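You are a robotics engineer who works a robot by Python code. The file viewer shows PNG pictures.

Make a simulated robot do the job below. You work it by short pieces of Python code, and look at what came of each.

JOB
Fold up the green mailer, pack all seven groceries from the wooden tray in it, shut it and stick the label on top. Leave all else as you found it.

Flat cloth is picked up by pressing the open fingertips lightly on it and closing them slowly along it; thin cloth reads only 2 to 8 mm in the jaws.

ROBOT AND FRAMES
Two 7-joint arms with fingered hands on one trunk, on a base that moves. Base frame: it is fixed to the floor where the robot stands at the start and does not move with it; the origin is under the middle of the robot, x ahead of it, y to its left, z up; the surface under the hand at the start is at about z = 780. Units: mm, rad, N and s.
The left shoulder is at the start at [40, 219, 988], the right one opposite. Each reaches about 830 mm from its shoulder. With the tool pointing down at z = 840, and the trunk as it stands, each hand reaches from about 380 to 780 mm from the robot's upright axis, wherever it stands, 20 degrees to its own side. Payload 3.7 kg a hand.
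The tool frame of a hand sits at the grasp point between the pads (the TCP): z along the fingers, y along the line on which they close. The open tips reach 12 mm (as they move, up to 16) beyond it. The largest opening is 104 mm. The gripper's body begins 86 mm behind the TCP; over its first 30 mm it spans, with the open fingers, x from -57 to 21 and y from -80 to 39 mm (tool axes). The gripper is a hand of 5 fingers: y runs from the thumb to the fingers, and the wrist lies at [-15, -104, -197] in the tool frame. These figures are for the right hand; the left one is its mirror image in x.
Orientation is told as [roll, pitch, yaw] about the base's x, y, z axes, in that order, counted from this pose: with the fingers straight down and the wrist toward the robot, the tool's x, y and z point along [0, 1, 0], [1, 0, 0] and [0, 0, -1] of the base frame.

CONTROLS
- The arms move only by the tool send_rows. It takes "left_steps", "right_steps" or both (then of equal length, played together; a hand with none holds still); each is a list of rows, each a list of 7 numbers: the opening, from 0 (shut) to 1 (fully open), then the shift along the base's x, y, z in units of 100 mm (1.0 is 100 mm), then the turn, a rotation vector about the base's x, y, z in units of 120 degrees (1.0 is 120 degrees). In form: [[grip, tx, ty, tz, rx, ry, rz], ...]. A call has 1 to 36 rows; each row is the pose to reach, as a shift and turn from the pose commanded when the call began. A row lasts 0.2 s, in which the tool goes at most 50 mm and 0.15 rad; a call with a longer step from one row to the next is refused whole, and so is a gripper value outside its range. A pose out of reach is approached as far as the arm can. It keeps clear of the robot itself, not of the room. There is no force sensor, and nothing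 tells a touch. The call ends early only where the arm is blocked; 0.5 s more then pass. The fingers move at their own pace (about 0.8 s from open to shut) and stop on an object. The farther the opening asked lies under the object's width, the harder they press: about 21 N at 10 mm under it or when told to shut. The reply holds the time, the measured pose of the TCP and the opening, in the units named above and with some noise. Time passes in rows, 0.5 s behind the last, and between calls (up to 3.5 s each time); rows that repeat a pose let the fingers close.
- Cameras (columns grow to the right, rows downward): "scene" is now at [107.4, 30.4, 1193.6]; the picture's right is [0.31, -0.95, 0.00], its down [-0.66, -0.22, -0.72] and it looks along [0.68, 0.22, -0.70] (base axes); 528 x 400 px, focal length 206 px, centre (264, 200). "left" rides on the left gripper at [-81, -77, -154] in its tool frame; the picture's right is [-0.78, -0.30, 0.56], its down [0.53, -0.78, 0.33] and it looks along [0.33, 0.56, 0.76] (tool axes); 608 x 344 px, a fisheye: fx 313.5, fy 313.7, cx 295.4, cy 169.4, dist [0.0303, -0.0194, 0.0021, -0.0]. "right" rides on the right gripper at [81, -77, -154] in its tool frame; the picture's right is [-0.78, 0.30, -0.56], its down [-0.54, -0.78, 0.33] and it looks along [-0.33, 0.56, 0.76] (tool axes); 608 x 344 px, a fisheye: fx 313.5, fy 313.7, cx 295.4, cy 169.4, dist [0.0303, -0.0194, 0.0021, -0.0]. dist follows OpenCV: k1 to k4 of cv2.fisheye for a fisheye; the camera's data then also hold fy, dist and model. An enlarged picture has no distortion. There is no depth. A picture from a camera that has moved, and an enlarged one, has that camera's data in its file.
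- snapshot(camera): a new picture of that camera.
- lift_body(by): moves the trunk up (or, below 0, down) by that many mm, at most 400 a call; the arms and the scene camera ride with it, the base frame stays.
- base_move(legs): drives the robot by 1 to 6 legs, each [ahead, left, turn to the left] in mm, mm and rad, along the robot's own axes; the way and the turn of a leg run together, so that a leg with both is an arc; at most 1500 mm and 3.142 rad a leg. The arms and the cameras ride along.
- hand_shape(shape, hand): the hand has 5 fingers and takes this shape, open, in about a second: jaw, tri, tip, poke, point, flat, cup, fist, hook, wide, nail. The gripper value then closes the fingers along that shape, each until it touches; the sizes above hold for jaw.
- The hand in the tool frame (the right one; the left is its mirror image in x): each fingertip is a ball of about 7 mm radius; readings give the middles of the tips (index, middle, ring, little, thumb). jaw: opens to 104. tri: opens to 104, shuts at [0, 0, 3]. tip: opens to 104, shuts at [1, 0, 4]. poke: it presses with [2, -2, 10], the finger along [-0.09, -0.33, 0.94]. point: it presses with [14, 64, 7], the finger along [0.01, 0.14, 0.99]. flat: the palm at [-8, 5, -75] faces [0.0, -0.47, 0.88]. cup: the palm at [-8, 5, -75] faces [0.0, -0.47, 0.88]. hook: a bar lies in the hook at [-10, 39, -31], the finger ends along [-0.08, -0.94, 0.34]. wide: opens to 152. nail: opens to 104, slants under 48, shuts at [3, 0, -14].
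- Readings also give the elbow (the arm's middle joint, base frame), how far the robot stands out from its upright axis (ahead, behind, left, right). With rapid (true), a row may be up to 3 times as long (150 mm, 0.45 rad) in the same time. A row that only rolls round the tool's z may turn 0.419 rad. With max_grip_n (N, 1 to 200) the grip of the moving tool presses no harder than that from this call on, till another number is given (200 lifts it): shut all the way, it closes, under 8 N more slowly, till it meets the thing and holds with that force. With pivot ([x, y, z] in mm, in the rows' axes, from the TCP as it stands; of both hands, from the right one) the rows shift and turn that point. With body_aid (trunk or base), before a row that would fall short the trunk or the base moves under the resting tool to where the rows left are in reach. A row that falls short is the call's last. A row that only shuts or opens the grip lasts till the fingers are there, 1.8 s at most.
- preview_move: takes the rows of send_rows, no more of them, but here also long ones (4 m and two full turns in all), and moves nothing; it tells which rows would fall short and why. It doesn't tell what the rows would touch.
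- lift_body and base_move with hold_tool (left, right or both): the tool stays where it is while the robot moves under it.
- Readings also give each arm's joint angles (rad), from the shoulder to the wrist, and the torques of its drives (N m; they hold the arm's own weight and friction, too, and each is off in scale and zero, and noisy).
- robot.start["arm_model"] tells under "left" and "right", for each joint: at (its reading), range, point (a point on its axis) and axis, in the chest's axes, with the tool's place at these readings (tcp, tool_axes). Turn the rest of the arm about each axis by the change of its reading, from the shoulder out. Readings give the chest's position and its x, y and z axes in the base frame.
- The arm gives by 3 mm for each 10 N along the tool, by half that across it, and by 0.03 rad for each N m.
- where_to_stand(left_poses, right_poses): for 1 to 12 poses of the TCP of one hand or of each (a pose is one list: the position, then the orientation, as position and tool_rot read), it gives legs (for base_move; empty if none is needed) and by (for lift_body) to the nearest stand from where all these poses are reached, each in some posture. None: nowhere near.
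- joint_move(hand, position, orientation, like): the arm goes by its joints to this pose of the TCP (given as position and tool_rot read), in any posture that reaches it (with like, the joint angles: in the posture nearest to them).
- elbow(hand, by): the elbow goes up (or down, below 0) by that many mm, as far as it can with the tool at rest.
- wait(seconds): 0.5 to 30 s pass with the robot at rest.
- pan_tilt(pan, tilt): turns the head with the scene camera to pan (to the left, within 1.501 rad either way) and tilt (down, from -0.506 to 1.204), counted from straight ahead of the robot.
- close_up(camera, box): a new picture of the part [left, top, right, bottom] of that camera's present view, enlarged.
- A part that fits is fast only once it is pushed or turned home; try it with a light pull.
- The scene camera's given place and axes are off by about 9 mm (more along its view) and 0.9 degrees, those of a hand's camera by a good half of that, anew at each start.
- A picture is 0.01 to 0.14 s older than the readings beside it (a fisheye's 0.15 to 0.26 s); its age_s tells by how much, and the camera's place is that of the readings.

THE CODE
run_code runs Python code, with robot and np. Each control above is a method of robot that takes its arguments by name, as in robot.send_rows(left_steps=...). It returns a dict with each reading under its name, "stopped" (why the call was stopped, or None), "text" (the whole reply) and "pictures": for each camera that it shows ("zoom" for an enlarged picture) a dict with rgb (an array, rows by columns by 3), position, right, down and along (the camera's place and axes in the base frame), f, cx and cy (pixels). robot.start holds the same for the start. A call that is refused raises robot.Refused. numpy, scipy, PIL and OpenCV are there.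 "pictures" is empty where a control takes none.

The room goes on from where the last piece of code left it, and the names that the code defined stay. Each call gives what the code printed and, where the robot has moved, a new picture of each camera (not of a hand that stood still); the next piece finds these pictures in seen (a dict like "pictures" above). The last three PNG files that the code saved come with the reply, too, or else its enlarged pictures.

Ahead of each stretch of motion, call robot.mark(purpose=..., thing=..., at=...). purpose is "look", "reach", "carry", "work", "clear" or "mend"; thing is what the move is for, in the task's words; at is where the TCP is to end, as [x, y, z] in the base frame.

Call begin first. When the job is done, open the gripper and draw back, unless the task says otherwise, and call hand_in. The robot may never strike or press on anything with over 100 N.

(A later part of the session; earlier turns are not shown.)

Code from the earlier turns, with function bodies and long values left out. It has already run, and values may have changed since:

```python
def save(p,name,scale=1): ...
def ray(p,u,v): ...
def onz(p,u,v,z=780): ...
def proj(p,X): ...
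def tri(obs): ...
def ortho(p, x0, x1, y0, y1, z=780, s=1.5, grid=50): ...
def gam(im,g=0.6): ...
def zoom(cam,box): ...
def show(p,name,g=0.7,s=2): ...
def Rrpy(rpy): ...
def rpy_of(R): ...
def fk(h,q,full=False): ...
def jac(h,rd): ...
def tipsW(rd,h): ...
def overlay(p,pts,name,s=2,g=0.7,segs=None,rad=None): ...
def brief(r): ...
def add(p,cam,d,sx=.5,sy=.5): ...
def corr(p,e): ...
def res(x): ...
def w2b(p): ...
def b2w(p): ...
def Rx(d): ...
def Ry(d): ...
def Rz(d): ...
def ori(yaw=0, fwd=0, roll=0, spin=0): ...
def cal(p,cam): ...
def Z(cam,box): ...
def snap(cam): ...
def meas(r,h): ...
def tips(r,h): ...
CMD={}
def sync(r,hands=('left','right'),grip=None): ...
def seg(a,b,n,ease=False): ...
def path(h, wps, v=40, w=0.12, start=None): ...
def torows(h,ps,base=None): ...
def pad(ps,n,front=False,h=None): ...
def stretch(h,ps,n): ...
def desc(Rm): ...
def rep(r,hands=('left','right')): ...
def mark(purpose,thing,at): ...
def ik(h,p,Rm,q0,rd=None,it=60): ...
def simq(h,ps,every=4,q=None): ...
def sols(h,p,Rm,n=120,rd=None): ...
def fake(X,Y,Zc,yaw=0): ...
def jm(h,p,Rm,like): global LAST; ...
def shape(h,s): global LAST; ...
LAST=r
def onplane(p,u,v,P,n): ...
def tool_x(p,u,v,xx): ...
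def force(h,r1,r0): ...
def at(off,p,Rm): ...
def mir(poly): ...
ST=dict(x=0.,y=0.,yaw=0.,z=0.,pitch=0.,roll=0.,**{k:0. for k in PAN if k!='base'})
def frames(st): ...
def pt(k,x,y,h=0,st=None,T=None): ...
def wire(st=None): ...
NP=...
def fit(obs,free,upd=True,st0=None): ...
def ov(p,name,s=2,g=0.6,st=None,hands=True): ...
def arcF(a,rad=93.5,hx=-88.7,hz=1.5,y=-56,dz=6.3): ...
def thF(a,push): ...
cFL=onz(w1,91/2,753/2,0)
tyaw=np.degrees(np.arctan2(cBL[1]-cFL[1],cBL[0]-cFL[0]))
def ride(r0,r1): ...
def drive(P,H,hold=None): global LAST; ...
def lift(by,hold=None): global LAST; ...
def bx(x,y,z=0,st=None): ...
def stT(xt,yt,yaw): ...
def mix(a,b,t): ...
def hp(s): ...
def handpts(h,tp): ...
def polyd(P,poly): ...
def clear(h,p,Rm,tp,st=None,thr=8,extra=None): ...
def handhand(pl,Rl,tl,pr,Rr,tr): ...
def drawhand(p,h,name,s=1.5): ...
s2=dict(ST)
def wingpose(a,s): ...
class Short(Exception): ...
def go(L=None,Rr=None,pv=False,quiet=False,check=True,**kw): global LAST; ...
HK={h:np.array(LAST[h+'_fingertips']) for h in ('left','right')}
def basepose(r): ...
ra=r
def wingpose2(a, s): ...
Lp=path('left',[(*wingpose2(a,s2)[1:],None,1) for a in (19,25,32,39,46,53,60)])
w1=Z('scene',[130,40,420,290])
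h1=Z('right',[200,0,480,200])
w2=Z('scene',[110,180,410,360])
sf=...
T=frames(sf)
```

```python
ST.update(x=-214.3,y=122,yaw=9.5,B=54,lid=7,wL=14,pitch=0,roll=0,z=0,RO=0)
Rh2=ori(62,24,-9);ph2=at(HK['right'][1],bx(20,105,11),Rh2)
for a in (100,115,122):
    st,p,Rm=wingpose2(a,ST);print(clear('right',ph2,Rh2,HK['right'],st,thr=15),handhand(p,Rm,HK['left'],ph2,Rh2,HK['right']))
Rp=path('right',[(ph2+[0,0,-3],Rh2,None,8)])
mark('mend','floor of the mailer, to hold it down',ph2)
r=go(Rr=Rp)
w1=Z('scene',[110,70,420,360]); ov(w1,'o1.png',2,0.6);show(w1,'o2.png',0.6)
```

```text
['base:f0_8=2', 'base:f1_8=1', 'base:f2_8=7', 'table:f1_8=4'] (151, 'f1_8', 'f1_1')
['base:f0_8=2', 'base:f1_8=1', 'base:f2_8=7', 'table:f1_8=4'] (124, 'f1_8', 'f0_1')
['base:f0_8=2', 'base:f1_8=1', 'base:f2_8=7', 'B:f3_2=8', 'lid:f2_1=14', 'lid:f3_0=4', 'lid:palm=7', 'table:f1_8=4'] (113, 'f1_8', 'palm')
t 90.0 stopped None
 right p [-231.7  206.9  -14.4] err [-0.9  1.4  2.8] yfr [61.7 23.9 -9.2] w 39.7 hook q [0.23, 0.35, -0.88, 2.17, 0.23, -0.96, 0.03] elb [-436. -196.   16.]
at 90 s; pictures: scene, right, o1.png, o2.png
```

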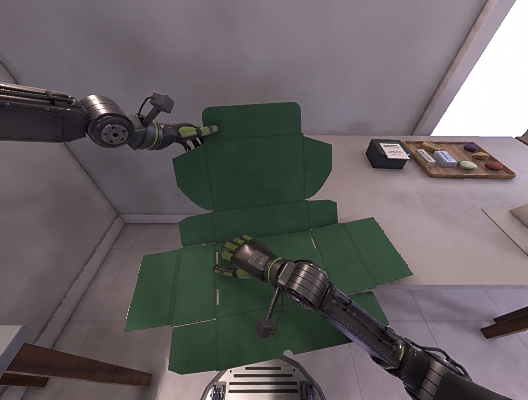

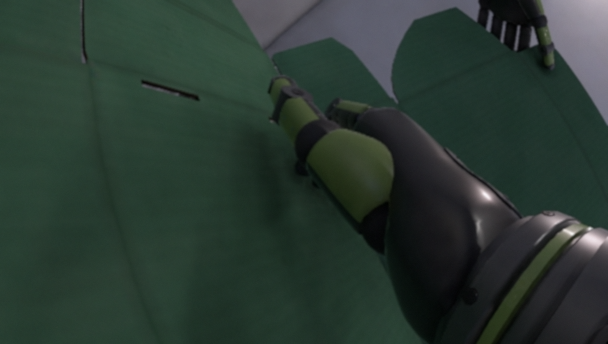

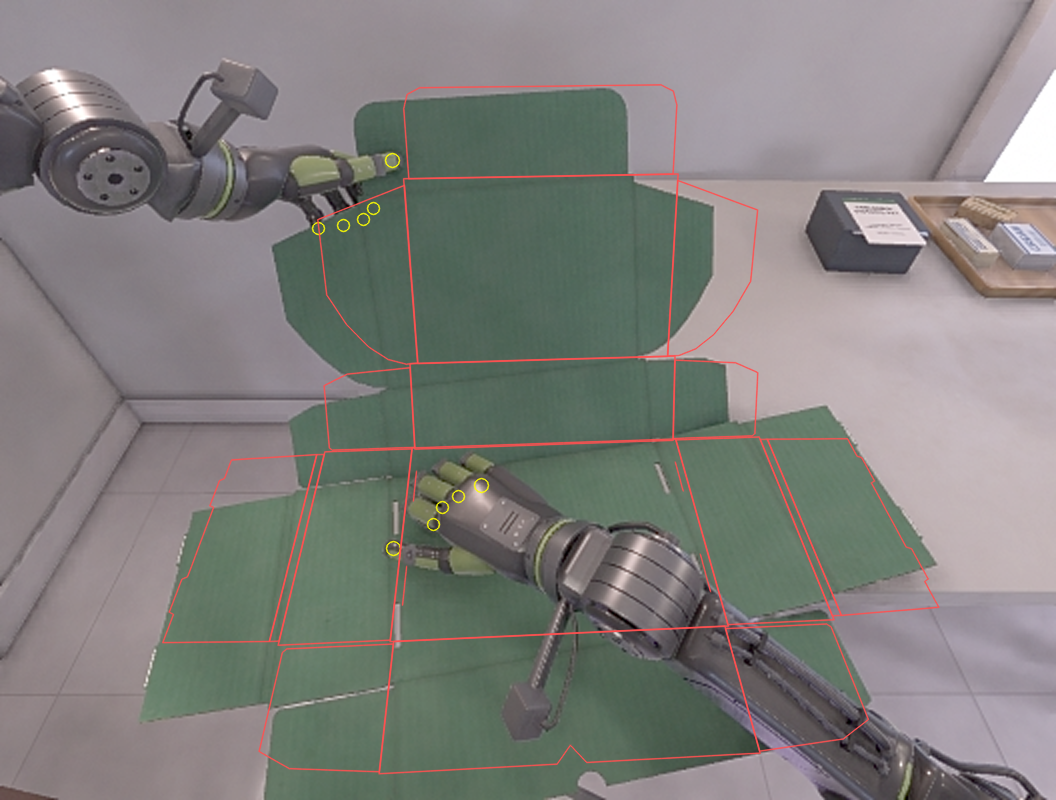

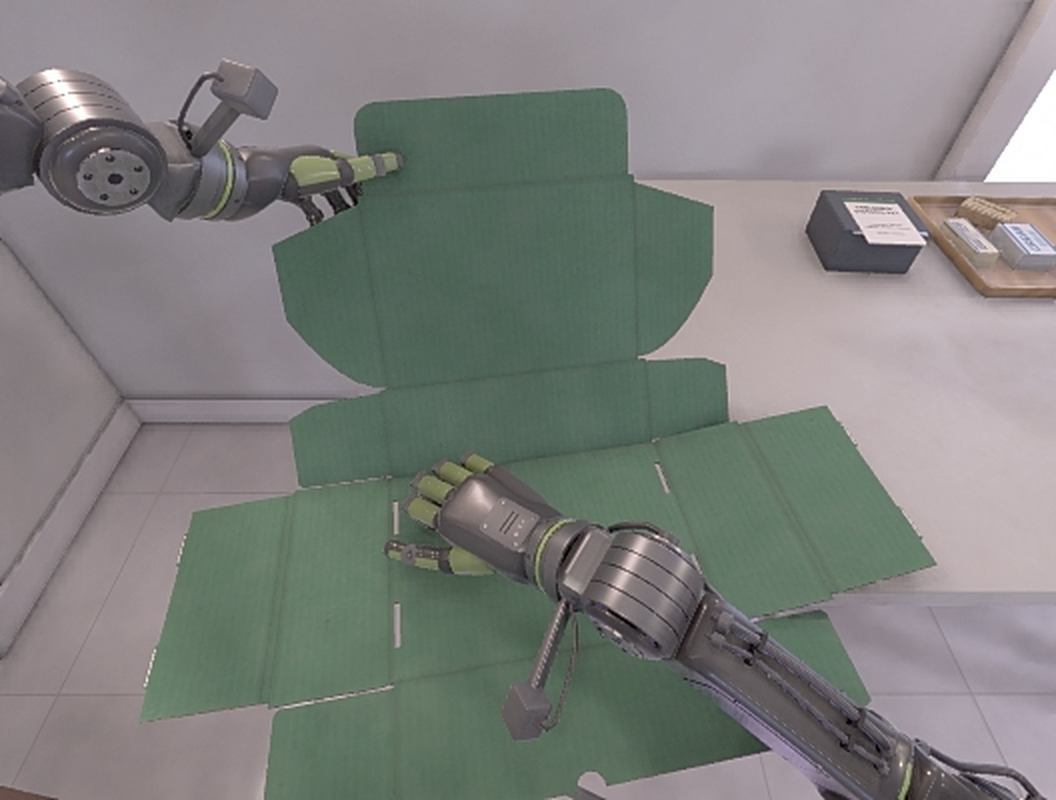

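```python
h1=Z('right',[60,0,580,200]); show(h1,'o1.png',0.5,1.5)
h2=Z('left',[150,20,450,320]); show(h2,'o2.png',0.45,1.5)
sf=fit([(w1,2,dict(sLBf=(395,501),sLBn=(396,535),sLFf=(397,603),sLFn=(398,647),sRBf=(657,463),sRBn=(667,491),FLc=(394,687),BLc=(391,477),BRc=(653,441),LIb=(192,513),LIf=(140,722),RIb=(826,406),RIf=(937,565),notchR=(608,787),eBL1=(289,421),eBR1=(725,365),lidLc=(387,387),lidRc=(638,358),lidRf=(633,174),wR2=(713,207),wR1=(713,275),wL1=(286,319),wL2=(273,245),flapL=(372,102),flapR=(610,88)))],['x','y','yaw','B','lid','wL','F','pitch','roll','z'],upd=False)
T=frames(sf);print([pt(*NP[k],T=T) for k in ('FLc','FRc','BLc','BRc')])
print((np.linalg.inv(T['wL'])@np.c_[tips(LAST,'left'),np.ones(5)].T).T)
print((np.linalg.inv(T['base'])@np.c_[tips(LAST,'right'),np.ones(5)].T).T, force('right',LAST,ra))
print(clear('right',*meas(LAST,'right'),LAST['right_fingertips'],sf,thr=40,extra=b2w(LAST['right_elbow'])))
print(Rz(tyaw).T@(pt('base',0,0,st=sf)-cFL))
```

```text
{'x': -235.1, 'y': 127.0, 'yaw': 16.8, 'B': 52.6, 'lid': 8.5, 'wL': -0.8, 'F': -16.9, 'pitch': 2.2, 'roll': -0.1, 'z': 7.2} res {'sLBf': 1.0, 'sLBn': 1.7, 'sLFf': 0.4, 'sLFn': 0.7, 'sRBf': 2.8, 'sRBn': 4.5, 'FLc': 1.9, 'BLc': 0.5, 'BRc': 2.2, 'LIb': 0.8, 'LIf': 8.8, 'RIb': 19.9, 'RIf': 13.2, 'notchR': 0.1, 'eBL1': 0.2, 'eBR1': 3.8, 'lidLc': 1.0, 'lidRc': 2.6, 'lidRf': 0.7, 'wR2': 2.8, 'wR1': 0.7, 'wL1': 2.8, 'wL2': 0.5, 'flapL': 10.3, 'flapR': 2.9}
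[array([-369.9,  233.6,   13.7]), array([-288.4,  -36.4,   14.3]), array([-181.5,  290.5,    6. ]), array([-100. ,   20.5,    6.7])]
[[367.5 120.7  -3.6   1. ]
 [358.9 132.8 -17.9   1. ]
 [354.2 152.7 -19.6   1. ]
 [353.6 175.9 -14.2   1. ]
 [407.5  95.6  14.5   1. ]]
[[ 34.5 101.    6.6   1. ]
 [ 51.4  91.6   7.2   1. ]
 [ 57.4  74.5  12.7   1. ]
 [ 58.2  51.7  23.7   1. ]
 [  3.4 135.3  28.4   1. ]] [ 3.  22.3 -3.4]
['base:f0_8=-4', 'base:f1_8=-3', 'base:f2_8=2', 'base:f3_8=13', 'base:th10=18', 'F:fore=29', 'B:f1_7=38', 'B:f2_8=34', 'B:f3_8=37', 'eFR:fore=26', 'LO:f0_7=31', 'LO:th10=19', 'table:f1_8=5']
[  41.9 -161.3   10.2]
at 90 s; pictures: o1.png, o2.png
```

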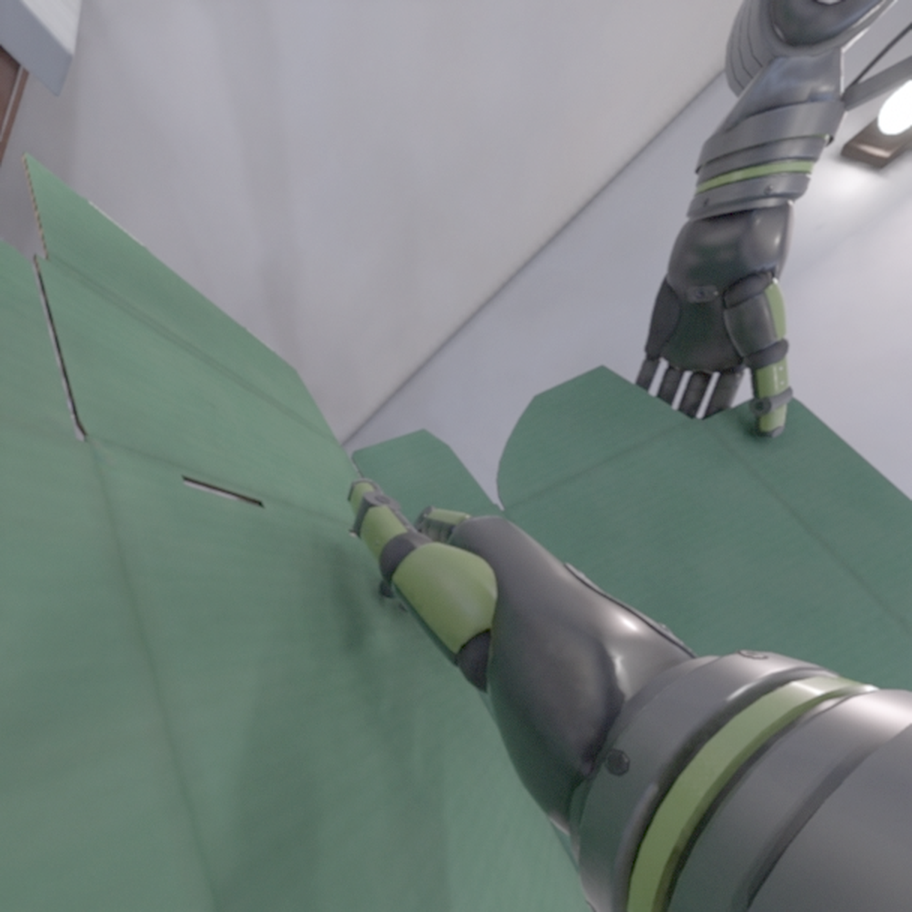

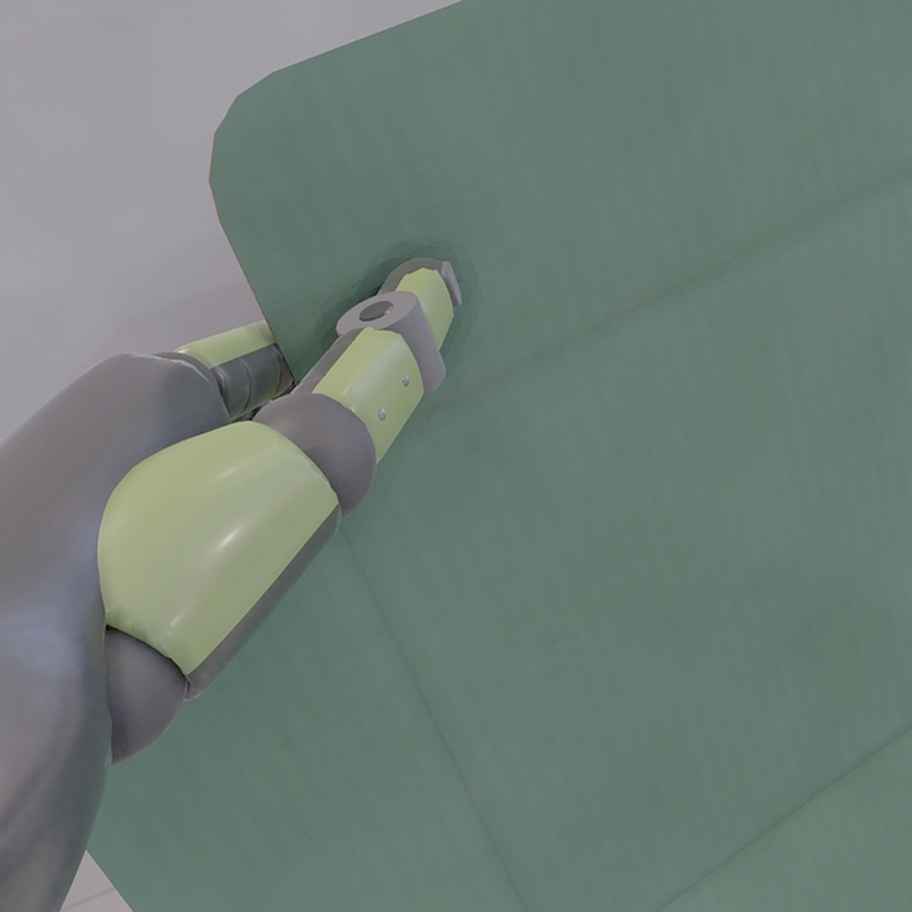

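```python
w2=Z('scene',[140,230,440,400]); show(w2,'o1.png',0.55)
ob=[(w1,2,dict(sLBf=(395,501),sLBn=(396,535),sLFf=(397,603),sLFn=(398,647),sRBf=(657,463),sRBn=(667,491),FLc=(394,687),BLc=(391,477),BRc=(653,441),LIb=(192,513),LIf=(140,722),RIb=(826,406),RIf=(937,565),notchR=(608,787),eBL1=(289,421),eBR1=(725,365),lidLc=(387,387),lidRc=(638,358),lidRf=(633,174),wR2=(713,207),wR1=(713,275),wL1=(286,319),wL2=(273,245),flapL=(372,102),flapR=(610,88),eFR0=(826,612),eFR1=(872,700),eFL0=(274,712))),
(h1,1.5,dict(FLc=(86,440),sLFn=(184,481),sLFf=(262,502),LIf=(26,155),LIb=(295,368),LOf=(37,256),eBL1=(425,430),wL1=(535,397),wL2=(603,366),lidLc=(503,510)))]
sf=fit(ob,['x','y','yaw','B','lid','wL','F','pitch','roll','z','RO','LO','flap','eFR'],upd=False)
T=frames(sf);print([pt(*NP[k],T=T) for k in ('FLc','FRc','BLc','BRc','RIb','RIf')])
print(clear('right',*meas(LAST,'right'),LAST['right_fingertips'],sf,thr=40,extra=b2w(LAST['right_elbow'])))
ov(w2,'o2.png',2,0.55,st=sf)
```

```text
{'x': -233.1, 'y': 129.1, 'yaw': 16.5, 'B': 53.1, 'lid': 5.7, 'wL': 3.9, 'F': -2.2, 'pitch': 0.2, 'roll': -0.1, 'z': 1.6, 'RO': 8.6, 'LO': -1.0, 'flap': -2.4, 'eFR': 0.5} res {'sLBf': 1.1, 'sLBn': 2.4, 'sLFf': 3.6, 'sLFn': 1.8, 'sRBf': 1.0, 'sRBn': 1.7, 'FLc': 3.7, 'BLc': 1.6, 'BRc': 2.4, 'LIb': 7.0, 'LIf': 9.2, 'RIb': 0.2, 'RIf': 0.7, 'notchR': 1.8, 'eBL1': 0.7, 'eBR1': 3.5, 'lidLc': 4.2, 'lidRc': 2.1, 'lidRf': 1.2, 'wR2': 2.1, 'wR1': 0.7, 'wL1': 0.5, 'wL2': 1.7, 'flapL': 9.5, 'flapR': 2.6, 'eFR0': 2.7, 'eFR1': 0.5, 'eFL0': 0.8, 'LOf': 4.6}
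[array([-367.6,  236.3,    4.7]), array([-287.4,  -34. ,    5. ]), array([-178.7,  292.3,    4.2]), array([-98.5,  21.9,   4.5]), array([ -51.6, -162.6,   33. ]), array([-226.1, -214.4,   33.5])]
['base:f0_8=0', 'base:f1_8=0', 'base:f2_8=6', 'base:f3_8=17', 'base:th10=23', 'F:fore=20', 'B:f2_8=37', 'eFR:fore=16', 'LO:f0_7=34', 'LO:th10=24', 'table:f1_8=5']
at 90 s; pictures: o1.png, o2.png
```

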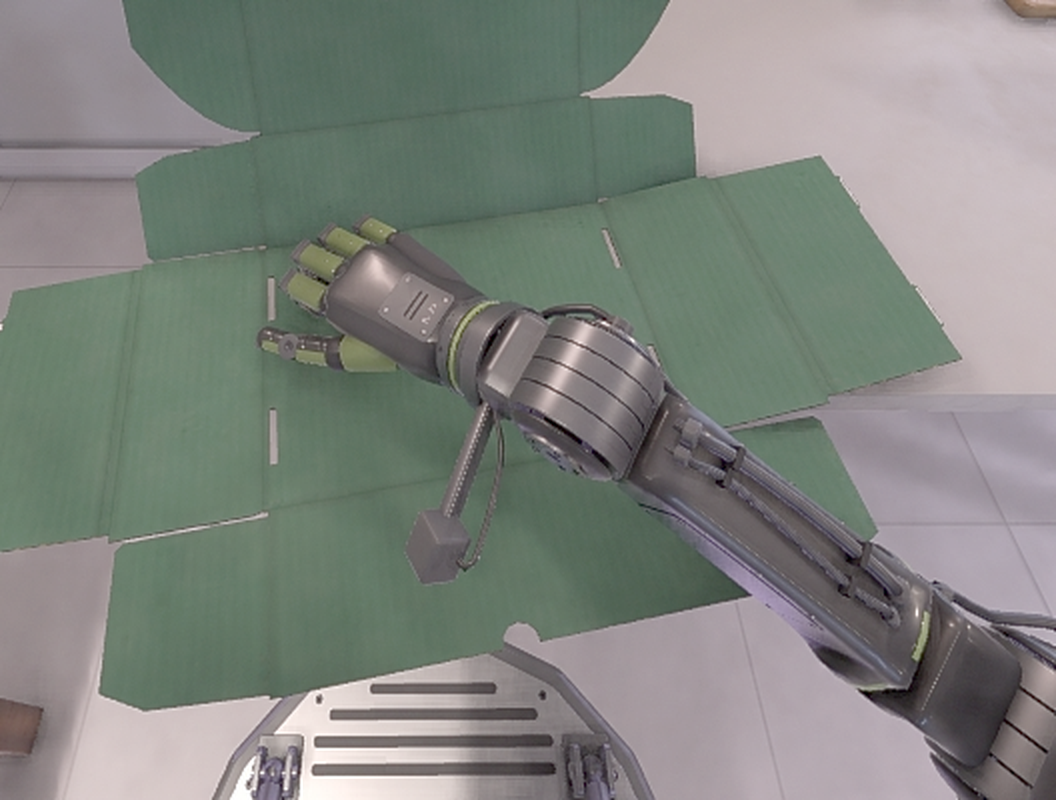

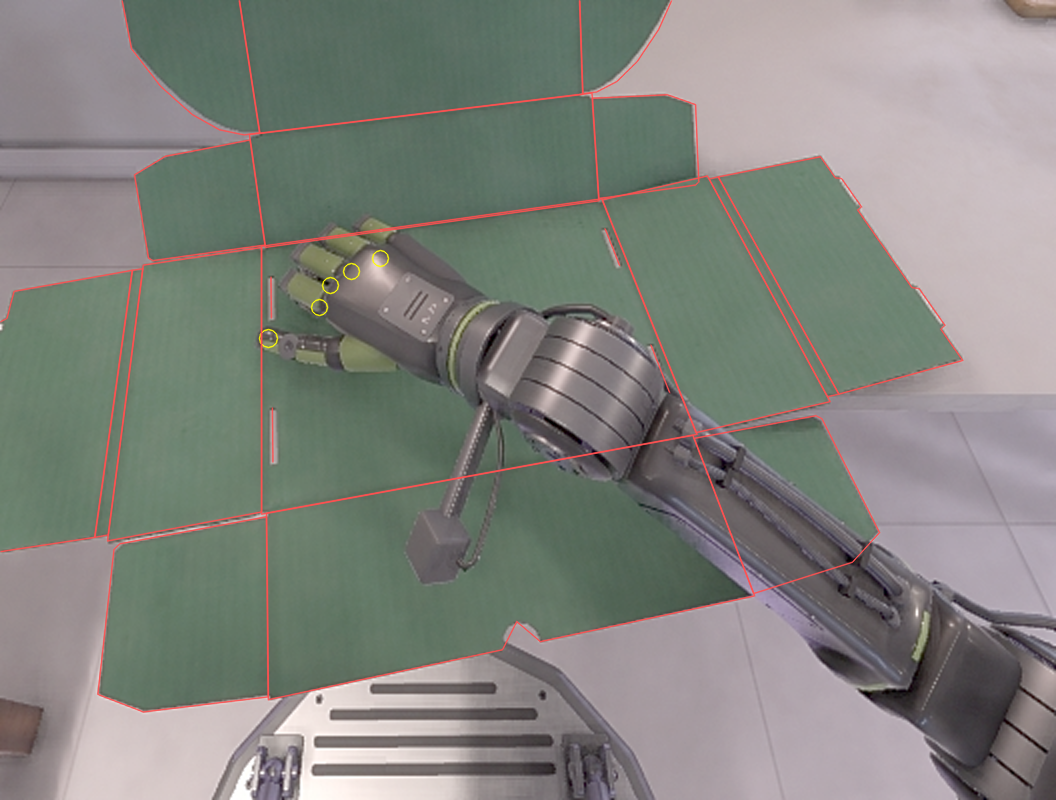

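```python
w3=Z('scene',[295,190,385,258]); show(w3,'o1.png',0.5)
h2=Z('left',[440,150,608,344]); show(h2,'o2.png',0.45,1.5)
```

```text
at 90 s; pictures: o1.png, o2.png
```

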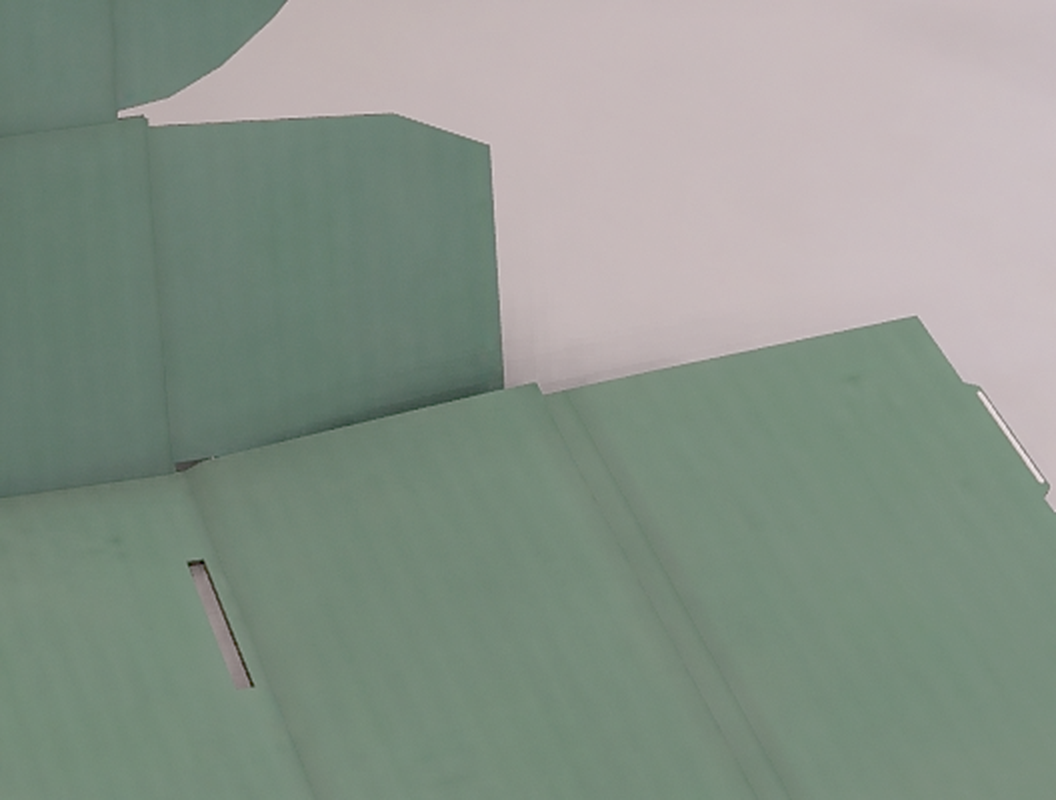

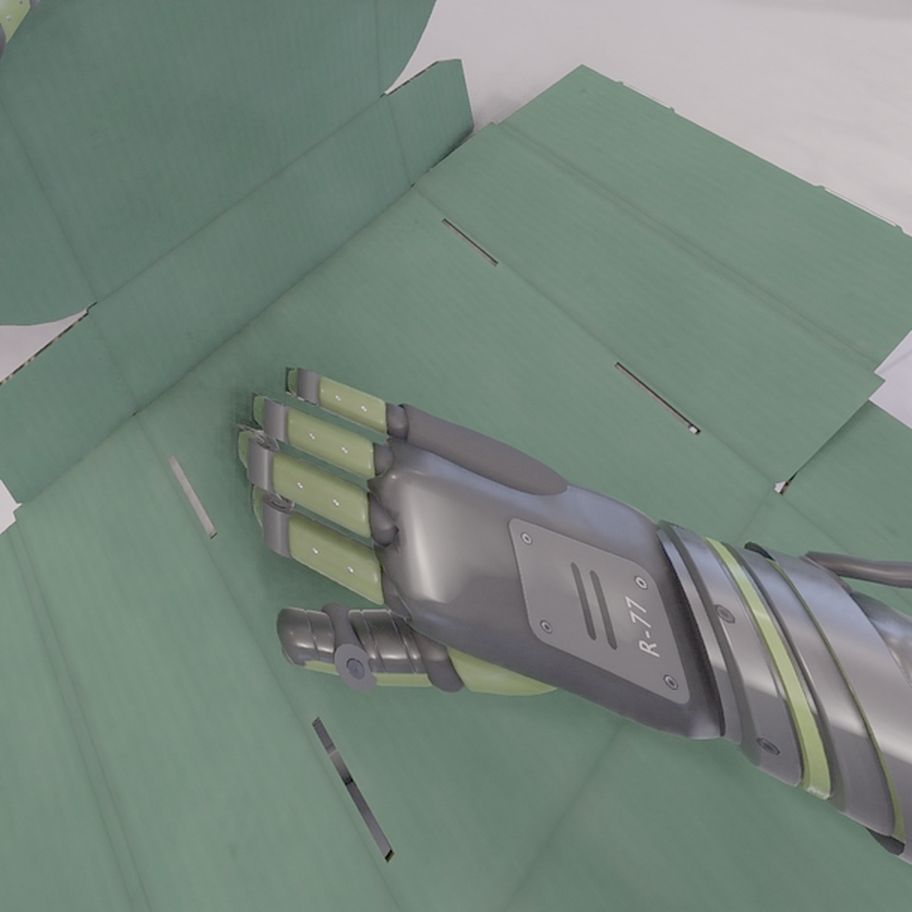

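```python
ST.update(x=-233.5,y=128.5,yaw=16.6,B=53,lid=6,wL=2,pitch=0,roll=0,z=0,RO=8.6,F=0)
def elbow(h,by):
    global LAST
    r=robot.elbow(hand=h,by=by);LAST=r;rep(r,(h,));return r
mark('mend','room for the arms at the back wall',CMD['left'][0])
r=elbow('right',110)
r=drive((-690,85),10,hold='both')
print([l for l in r['text'].split('\n') if not l.startswith(('left','right'))])
w1=Z('scene',[120,60,400,320]); ov(w1,'o1.png',2,0.6)
print(tips(r,'right')[:2],r['right_fingertips'])
```

```text
t 91.4 stopped None
 right p [-231.9  207.4  -14.7] err [-1.1  1.9  2.5] yfr [61.9 24.1 -9.1] w 39.8 hook q [0.83, 0.56, -1.52, 2.17, 0.02, -0.87, 0.82] elb [-300. -238.  121.]
leg [-102.34771524729913, -3.119520119223495, 0.05212203487107141]
(array([-687. ,   84.5,    0. ]), np.float64(10.044264124441943))
t 93.8 stopped None
 left p [-56.7 314.  203.2] err [3.  1.2 0.7] yfr [  0.3   6.6 -29.7] w 40.0 hook q [1.94, 0.58, -2.08, 1.26, 2.1, -0.51, 0.52] elb [-458.  509.  401.]
 right p [-230.5  209.1  -14.4] err [0.4 3.6 2.8] yfr [62.3 24.3 -9.2] w 39.8 hook q [0.99, 0.56, -1.5, 1.89, 0.22, -0.64, 0.77] elb [-355. -238.  157.]
['time: 93.8', 'trunk travel left (down, up): [-326.0, 145.0]', 'robot x, y, heading: [-56.2, 516.2, -0.136]', 'stands out: [740.0, 386.0, 457.0, 434.0]', 'chest position: [-55.0, 518.4, 1088.0]', 'chest axes: [[0.9908, -0.1351, -0.0011], [0.1351, 0.9908, -0.0006], [0.0012, 0.0004, 1.0]]', 'head pan, tilt: [-0.002, 0.799]']
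[[-230.1  235.8   12.3]
 [-210.8  233.1   10.8]] [[7.7, 33.3, -16.0], [-10.2, 37.5, -9.3], [-27.8, 31.0, -16.6], [-46.3, 20.5, -30.2], [49.1, 48.1, -42.2]]
at 94 s; pictures: scene, o1.png
```

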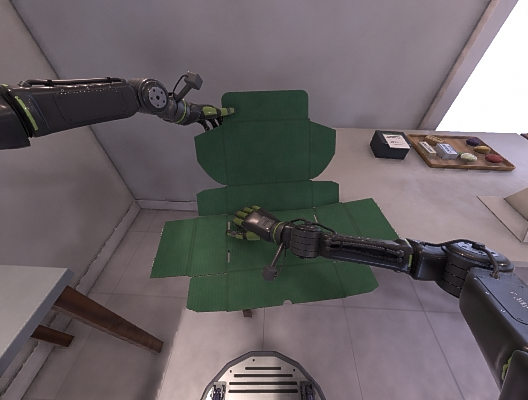

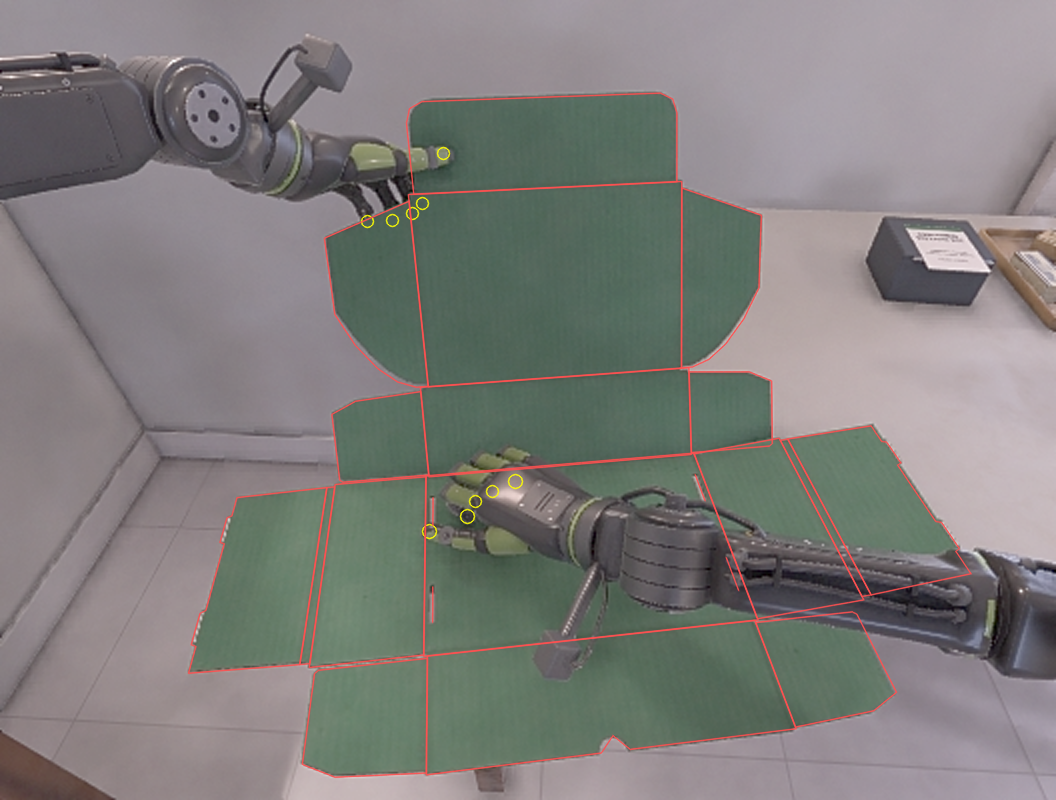

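```python
CMD['left'][0]=meas(LAST,'left')[0];pm=meas(LAST,'right')[0];CMD['right'][0][:2]=pm[:2]
s3=dict(ST)
def wingpose3(a,s,Y=172,X=345,n=-11):
    st=dict(s,B=a,lid=np.interp(a,[53,65],[6,8]),wL=np.interp(a,[53,62],[2,9]))
    Rm=ori(np.interp(a,[53,75,120],[0,6,2]),np.interp(a,[14,120],[11.5,0]),np.interp(a,[14,70,120],[-28,-30,-40]))
    P=pt('wL',X,Y,n,st=st);return st,at(HK['left'][0],P,Rm),Rm
print(CMD['left'][0])
for a in (53,60,70,80,90,97,105,112):
    st,p,Rm=wingpose3(a,s3)
    print(' ',a,p,clear('left',p,Rm,HK['left'],st,thr=12),[c for c in clear('right',*meas(LAST,'right'),HK['right'],st,thr=12,extra=b2w(LAST['right_elbow'])) if c[:4] not in('base','tabl')])
```

```text
[-56.7 314.  203.2]
  53 [-82.8 358.6 180.4] ['lid:th10=10', 'wL:f0_8=1', 'wL:th10=11'] []
  60 [-113.6  349.2  199.4] ['lid:th10=10', 'wL:f0_8=1', 'flap:th10=12'] []
  70 [-155.2  335.6  216.5] ['lid:th10=10', 'wL:f0_8=1', 'flap:th10=12'] []
  80 [-195.8  322.6  225.2] ['wL:f0_8=1', 'wL:f1_8=9', 'wL:f2_8=10', 'wL:f3_8=10'] []
  90 [-237.3  310.4  226.4] ['wL:f0_8=1', 'wL:f1_8=6', 'wL:f2_8=6', 'wL:f3_8=8'] []
  97 [-266.2  301.9  222.9] ['wL:f0_8=1', 'wL:f1_8=4', 'wL:f2_8=4', 'wL:f3_8=6'] []
  105 [-298.3  292.6  214.4] ['wL:f0_8=1', 'wL:f1_8=1', 'wL:f2_8=0', 'wL:f3_8=4'] ['B:f2_4=11', 'B:f3_4=8']
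  112 [-325.2  284.8  203.3] ['wL:f0_8=1', 'wL:f1_8=-1', 'wL:f2_8=-3', 'wL:f3_8=3'] ['B:f1_4=12', 'B:f2_3=3', 'B:f3_3=-1', 'B:palm=10', 'lid:f2_1=9', 'lid:f3_1=2', 'lid:palm=8']
at 94 s; pictures: none, as the robot has not moved
```

```python
T=frames(s3);c=(np.linalg.inv(T['wL'])@np.r_[tips(LAST,'left')[0],1]);print(c)
n0=c[2]-3
w=[(wingpose3(53,s3,Y=148,X=357,n=n0-1)[1],wingpose3(53,s3)[2],None,2),(*wingpose3(54,s3,n=n0-1)[1:],None,2)]
w+=[(*wingpose3(a,s3)[1:],None,1) for a in (58,64,71,78,85,92,97,100)]
Lp=path('left',w)
mark('work','back wall of the mailer',Lp[-1][0])
r=go(Lp,path('right',[(CMD['right'][0]+[0,0,-1.5],None,None,1)]))
ST.update(wingpose3(100,s3)[0])
w1=Z('scene',[90,60,430,330]); ov(w1,'o1.png',2,0.6)
h1=Z('right',[60,0,580,200]); ov(h1,'o2.png',1.5,0.5)
```

```text
[369.8 120.7  -5.3   1. ]
t 97.4 stopped None
 left p [-277.9  297.   219. ] err [ 0.5 -1.4 -1.2] yfr [  4.1   2.1 -36. ] w 39.6 hook q [2.22, 1.16, -2.1, 2.2, 1.51, -0.64, 1.25] elb [-618.  605.  387.]
 right p [-229.9  207.2  -14.9] err [ 0.5 -1.9  3.8] yfr [62.4 24.5 -9.2] w 39.9 hook q [0.98, 0.56, -1.5, 1.89, 0.21, -0.63, 0.77] elb [-360. -238.  153.]
at 97 s; pictures: scene, left, o1.png, o2.png
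```

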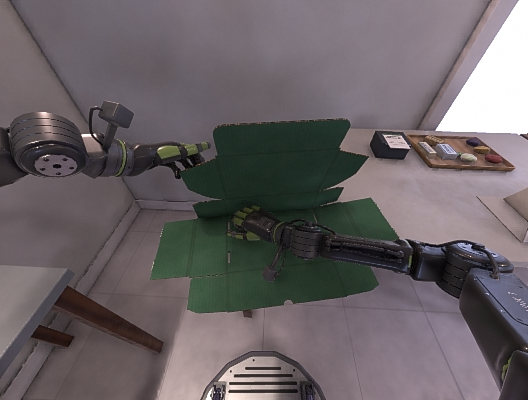

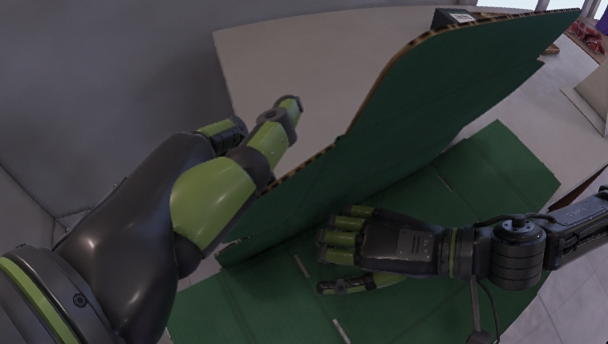

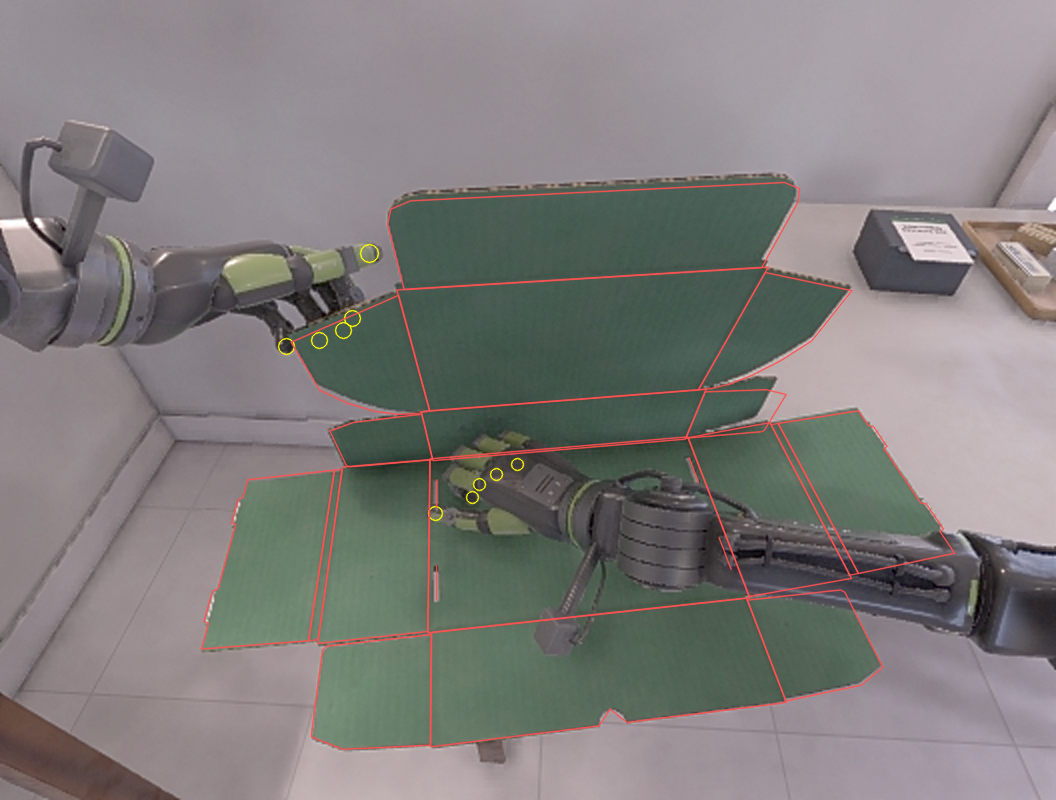

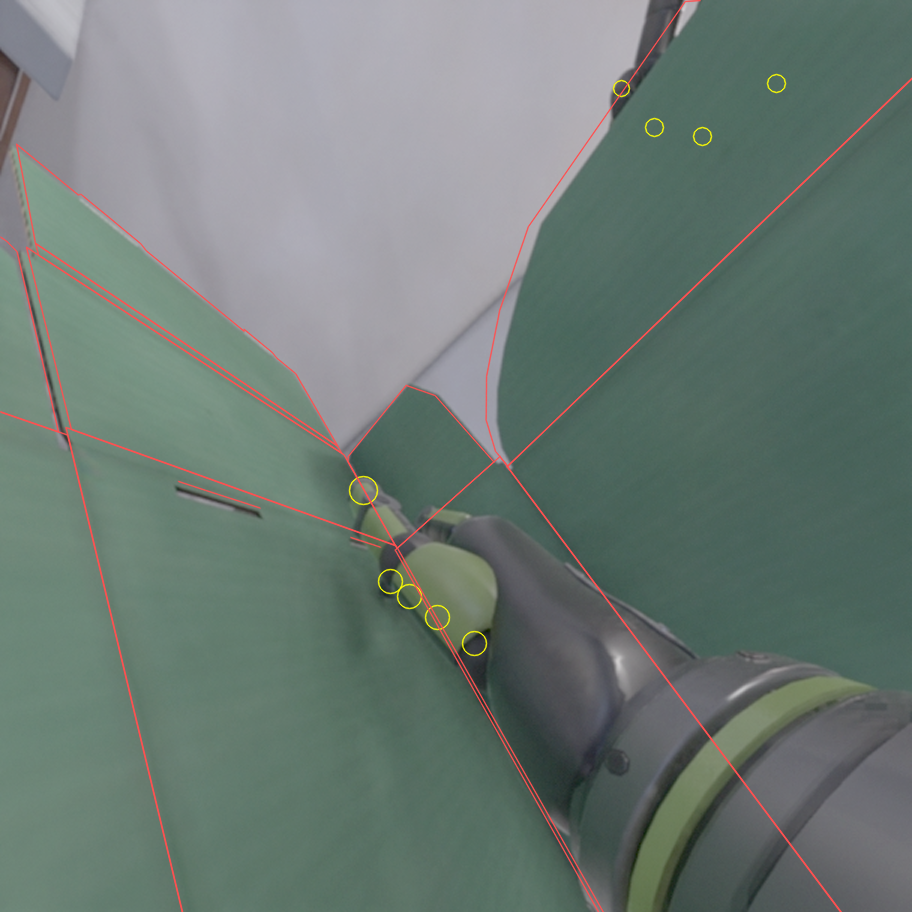

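```python
Lp=path('left',[(*wingpose3(a,s3)[1:],None,1) for a in (94,86,78,70)])
mark('clear','back wall of the mailer',Lp[-1][0])
r=go(Lp)
w1=Z('scene',[110,50,420,310]); show(w1,'o1.png',0.6)
h2=Z('left',[150,20,608,344]); show(h2,'o2.png',0.45,1.5)
```

```text
t 98.9 stopped None
 left p [-152.8  333.4  214.8] err [ 2.3 -2.2 -1.7] yfr [  5.1   5.2 -29.9] w 39.8 hook q [2.09, 0.88, -2.09, 1.74, 1.64, -0.57, 1.01] elb [-538.  572.  407.]
at 99 s; pictures: scene, left, o1.png, o2.png
```

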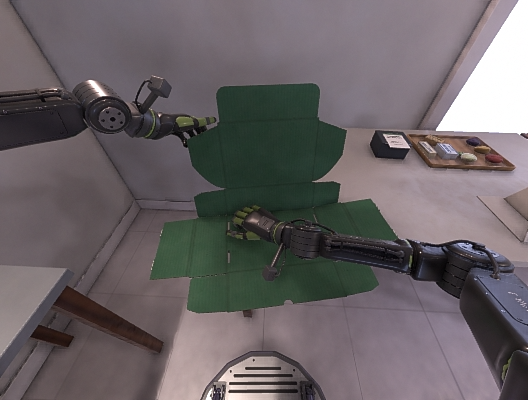

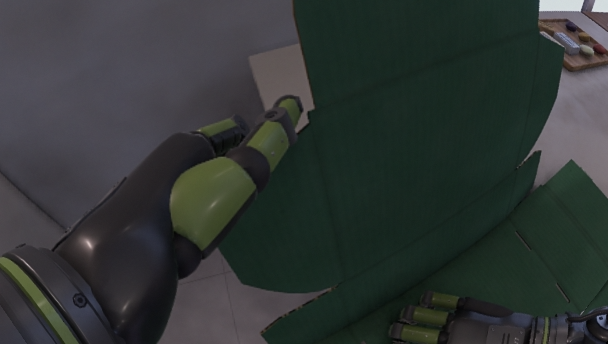

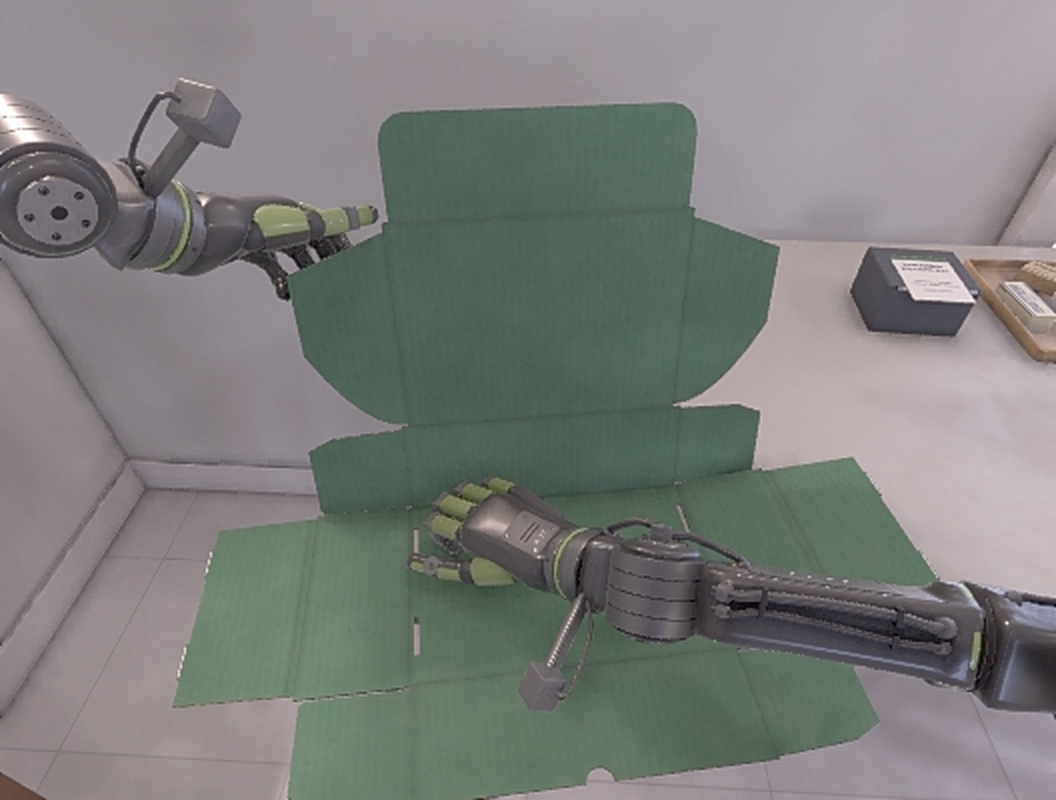

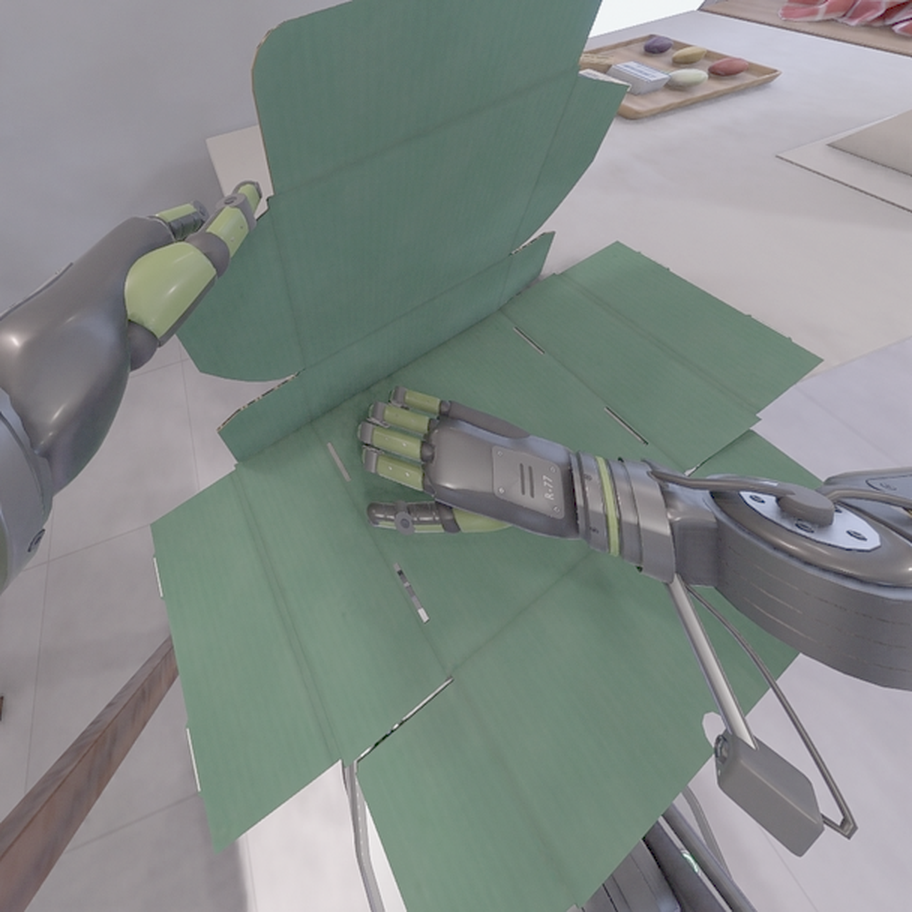

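```python
ob=[(w1,2,dict(sLFf=(417,617),sLFn=(417,655),FLc=(410,688),BLc=(411,507),BRc=(680,481),LIb=(219,531),LIf=(173,707),RIb=(853,458),eFR1=(879,717),eBL1=(310,454),eBR1=(759,411),lidLc=(407,424),lidRc=(674,403),lidLf=(383,222),lidRf=(694,206),wR2=(779,248),wR1=(768,322),wL1=(304,356),wL2=(289,276))),
(h2,1.5,dict(FLc=(453,679),sLFn=(425,622),sLFf=(396,564),sLBf=(330,443),sLBn=(349,480),LIf=(214,853),LIb=(151,524),RIb=(617,241),RIf=(823,359),eBL1=(218,431),eBR1=(554,232),wL1=(198,373),wR2=(631,85),lidLc=(301,372),lidRc=(508,255),lidLf=(267,196)))]
ST.update(B=70,lid=4,wL=4)
sf=fit(ob,['x','y','yaw','B','lid','wL','wR','RO','LO','eBR','eBL','RI'])
T=frames(sf);print((np.linalg.inv(T['wL'])@np.c_[tips(LAST,'left'),np.ones(5)].T).T)
```

```text
{'x': -231.9, 'y': 127.5, 'yaw': 17.2, 'B': 73.3, 'lid': 0.1, 'wL': 5.6, 'wR': 6.4, 'RO': 8.9, 'LO': -1.8, 'eBR': -6.0, 'eBL': -0.6, 'RI': -1.0} res {'sLFf': 3.0, 'sLFn': 0.6, 'FLc': 3.8, 'BLc': 2.4, 'BRc': 5.6, 'LIb': 3.2, 'LIf': 1.8, 'RIb': 5.5, 'eFR1': 3.7, 'eBL1': 3.0, 'eBR1': 1.9, 'lidLc': 4.0, 'lidRc': 1.4, 'lidLf': 3.5, 'lidRf': 2.9, 'wR2': 4.6, 'wR1': 4.3, 'wL1': 1.8, 'wL2': 1.0, 'sLBf': 4.3, 'sLBn': 2.5, 'RIf': 0.8}
[[342.4 168.6  -1.8   1. ]
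 [331.1 180.1 -13.2   1. ]
 [325.7 199.8 -14.4   1. ]
 [326.1 223.2 -10.1   1. ]
 [387.5 144.9   6.4   1. ]]
at 99 s; pictures: none, as the robot has not moved
```

```python
ST.update(x=-232.7,y=128,yaw=16.9,wR=0,wL=2,LO=0,RI=0);s3=dict(ST)
Rh3=ori(52,28,-10);ph3=at(HK['right'][1],bx(22,92,11),Rh3)
for a in (105,112,119):
    st,p,Rm=wingpose3(a,s3)
    print(' ',a,p,clear('left',p,Rm,HK['left'],st,thr=5),[c for c in clear('right',ph3,Rh3,HK['right'],st,thr=12,extra=b2w(LAST['right_elbow'])) if c[:4] not in('base','tabl')],handhand(p,Rm,HK['left'],ph3,Rh3,HK['right']))
Rp=path('right',[(CMD['right'][0]+[-3,-1,11],None,None,1),(ph3+[0,0,7],Rh3,None,2),(ph3+[0,0,-5],None,None,2)])
w=[(*wingpose3(a,s3)[1:],None,1) for a in (75,83,91,99,106,112,116,118)]
Lp=pad(path('left',w),len(Rp)+8,front=True,h='left')
mark('work','back wall of the mailer',Lp[-1][0])
r=go(Lp,Rp)
ST.update(wingpose3(118,s3)[0])
w1=Z('scene',[90,80,430,340]); ov(w1,'o1.png',2,0.6)
h2=Z('left',[150,20,608,344]); ov(h2,'o2.png',1.5,0.45)
```

```text
105 [-298.4  291.9  214.4] ['wL:f0_8=1', 'wL:f1_8=1', 'wL:f2_8=0', 'wL:f3_8=4'] [] (152, 'f1_8', 'f0_1')
  112 [-325.2  284.   203.3] ['wL:f0_8=1', 'wL:f1_8=-1', 'wL:f2_8=-3', 'wL:f3_8=3'] [] (139, 'f1_8', 'f0_1')
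  119 [-350.5  276.6  188.9] ['wL:f0_8=1', 'wL:f1_8=-4', 'wL:f2_8=-6', 'wL:f3_8=2'] [] (124, 'f1_8', 'palm')
t 102.5 stopped None
 left p [-344.2  276.1  188.8] err [ 2.8 -1.5 -2.3] yfr [  2.8   0.2 -39.6] w 40.0 hook q [2.19, 1.32, -2.14, 2.43, 1.37, -0.61, 1.35] elb [-657.  620.  353.]
 right p [-258.   202.7  -16.2] err [ 1.4 -0.9  5. ] yfr [ 52.   29.  -10.2] w 39.9 hook q [0.76, 0.54, -1.4, 2.03, -0.13, -0.86, 0.92] elb [-392. -235.  105.]
at 103 s; pictures: scene, right, left, o1.png, o2.png
```

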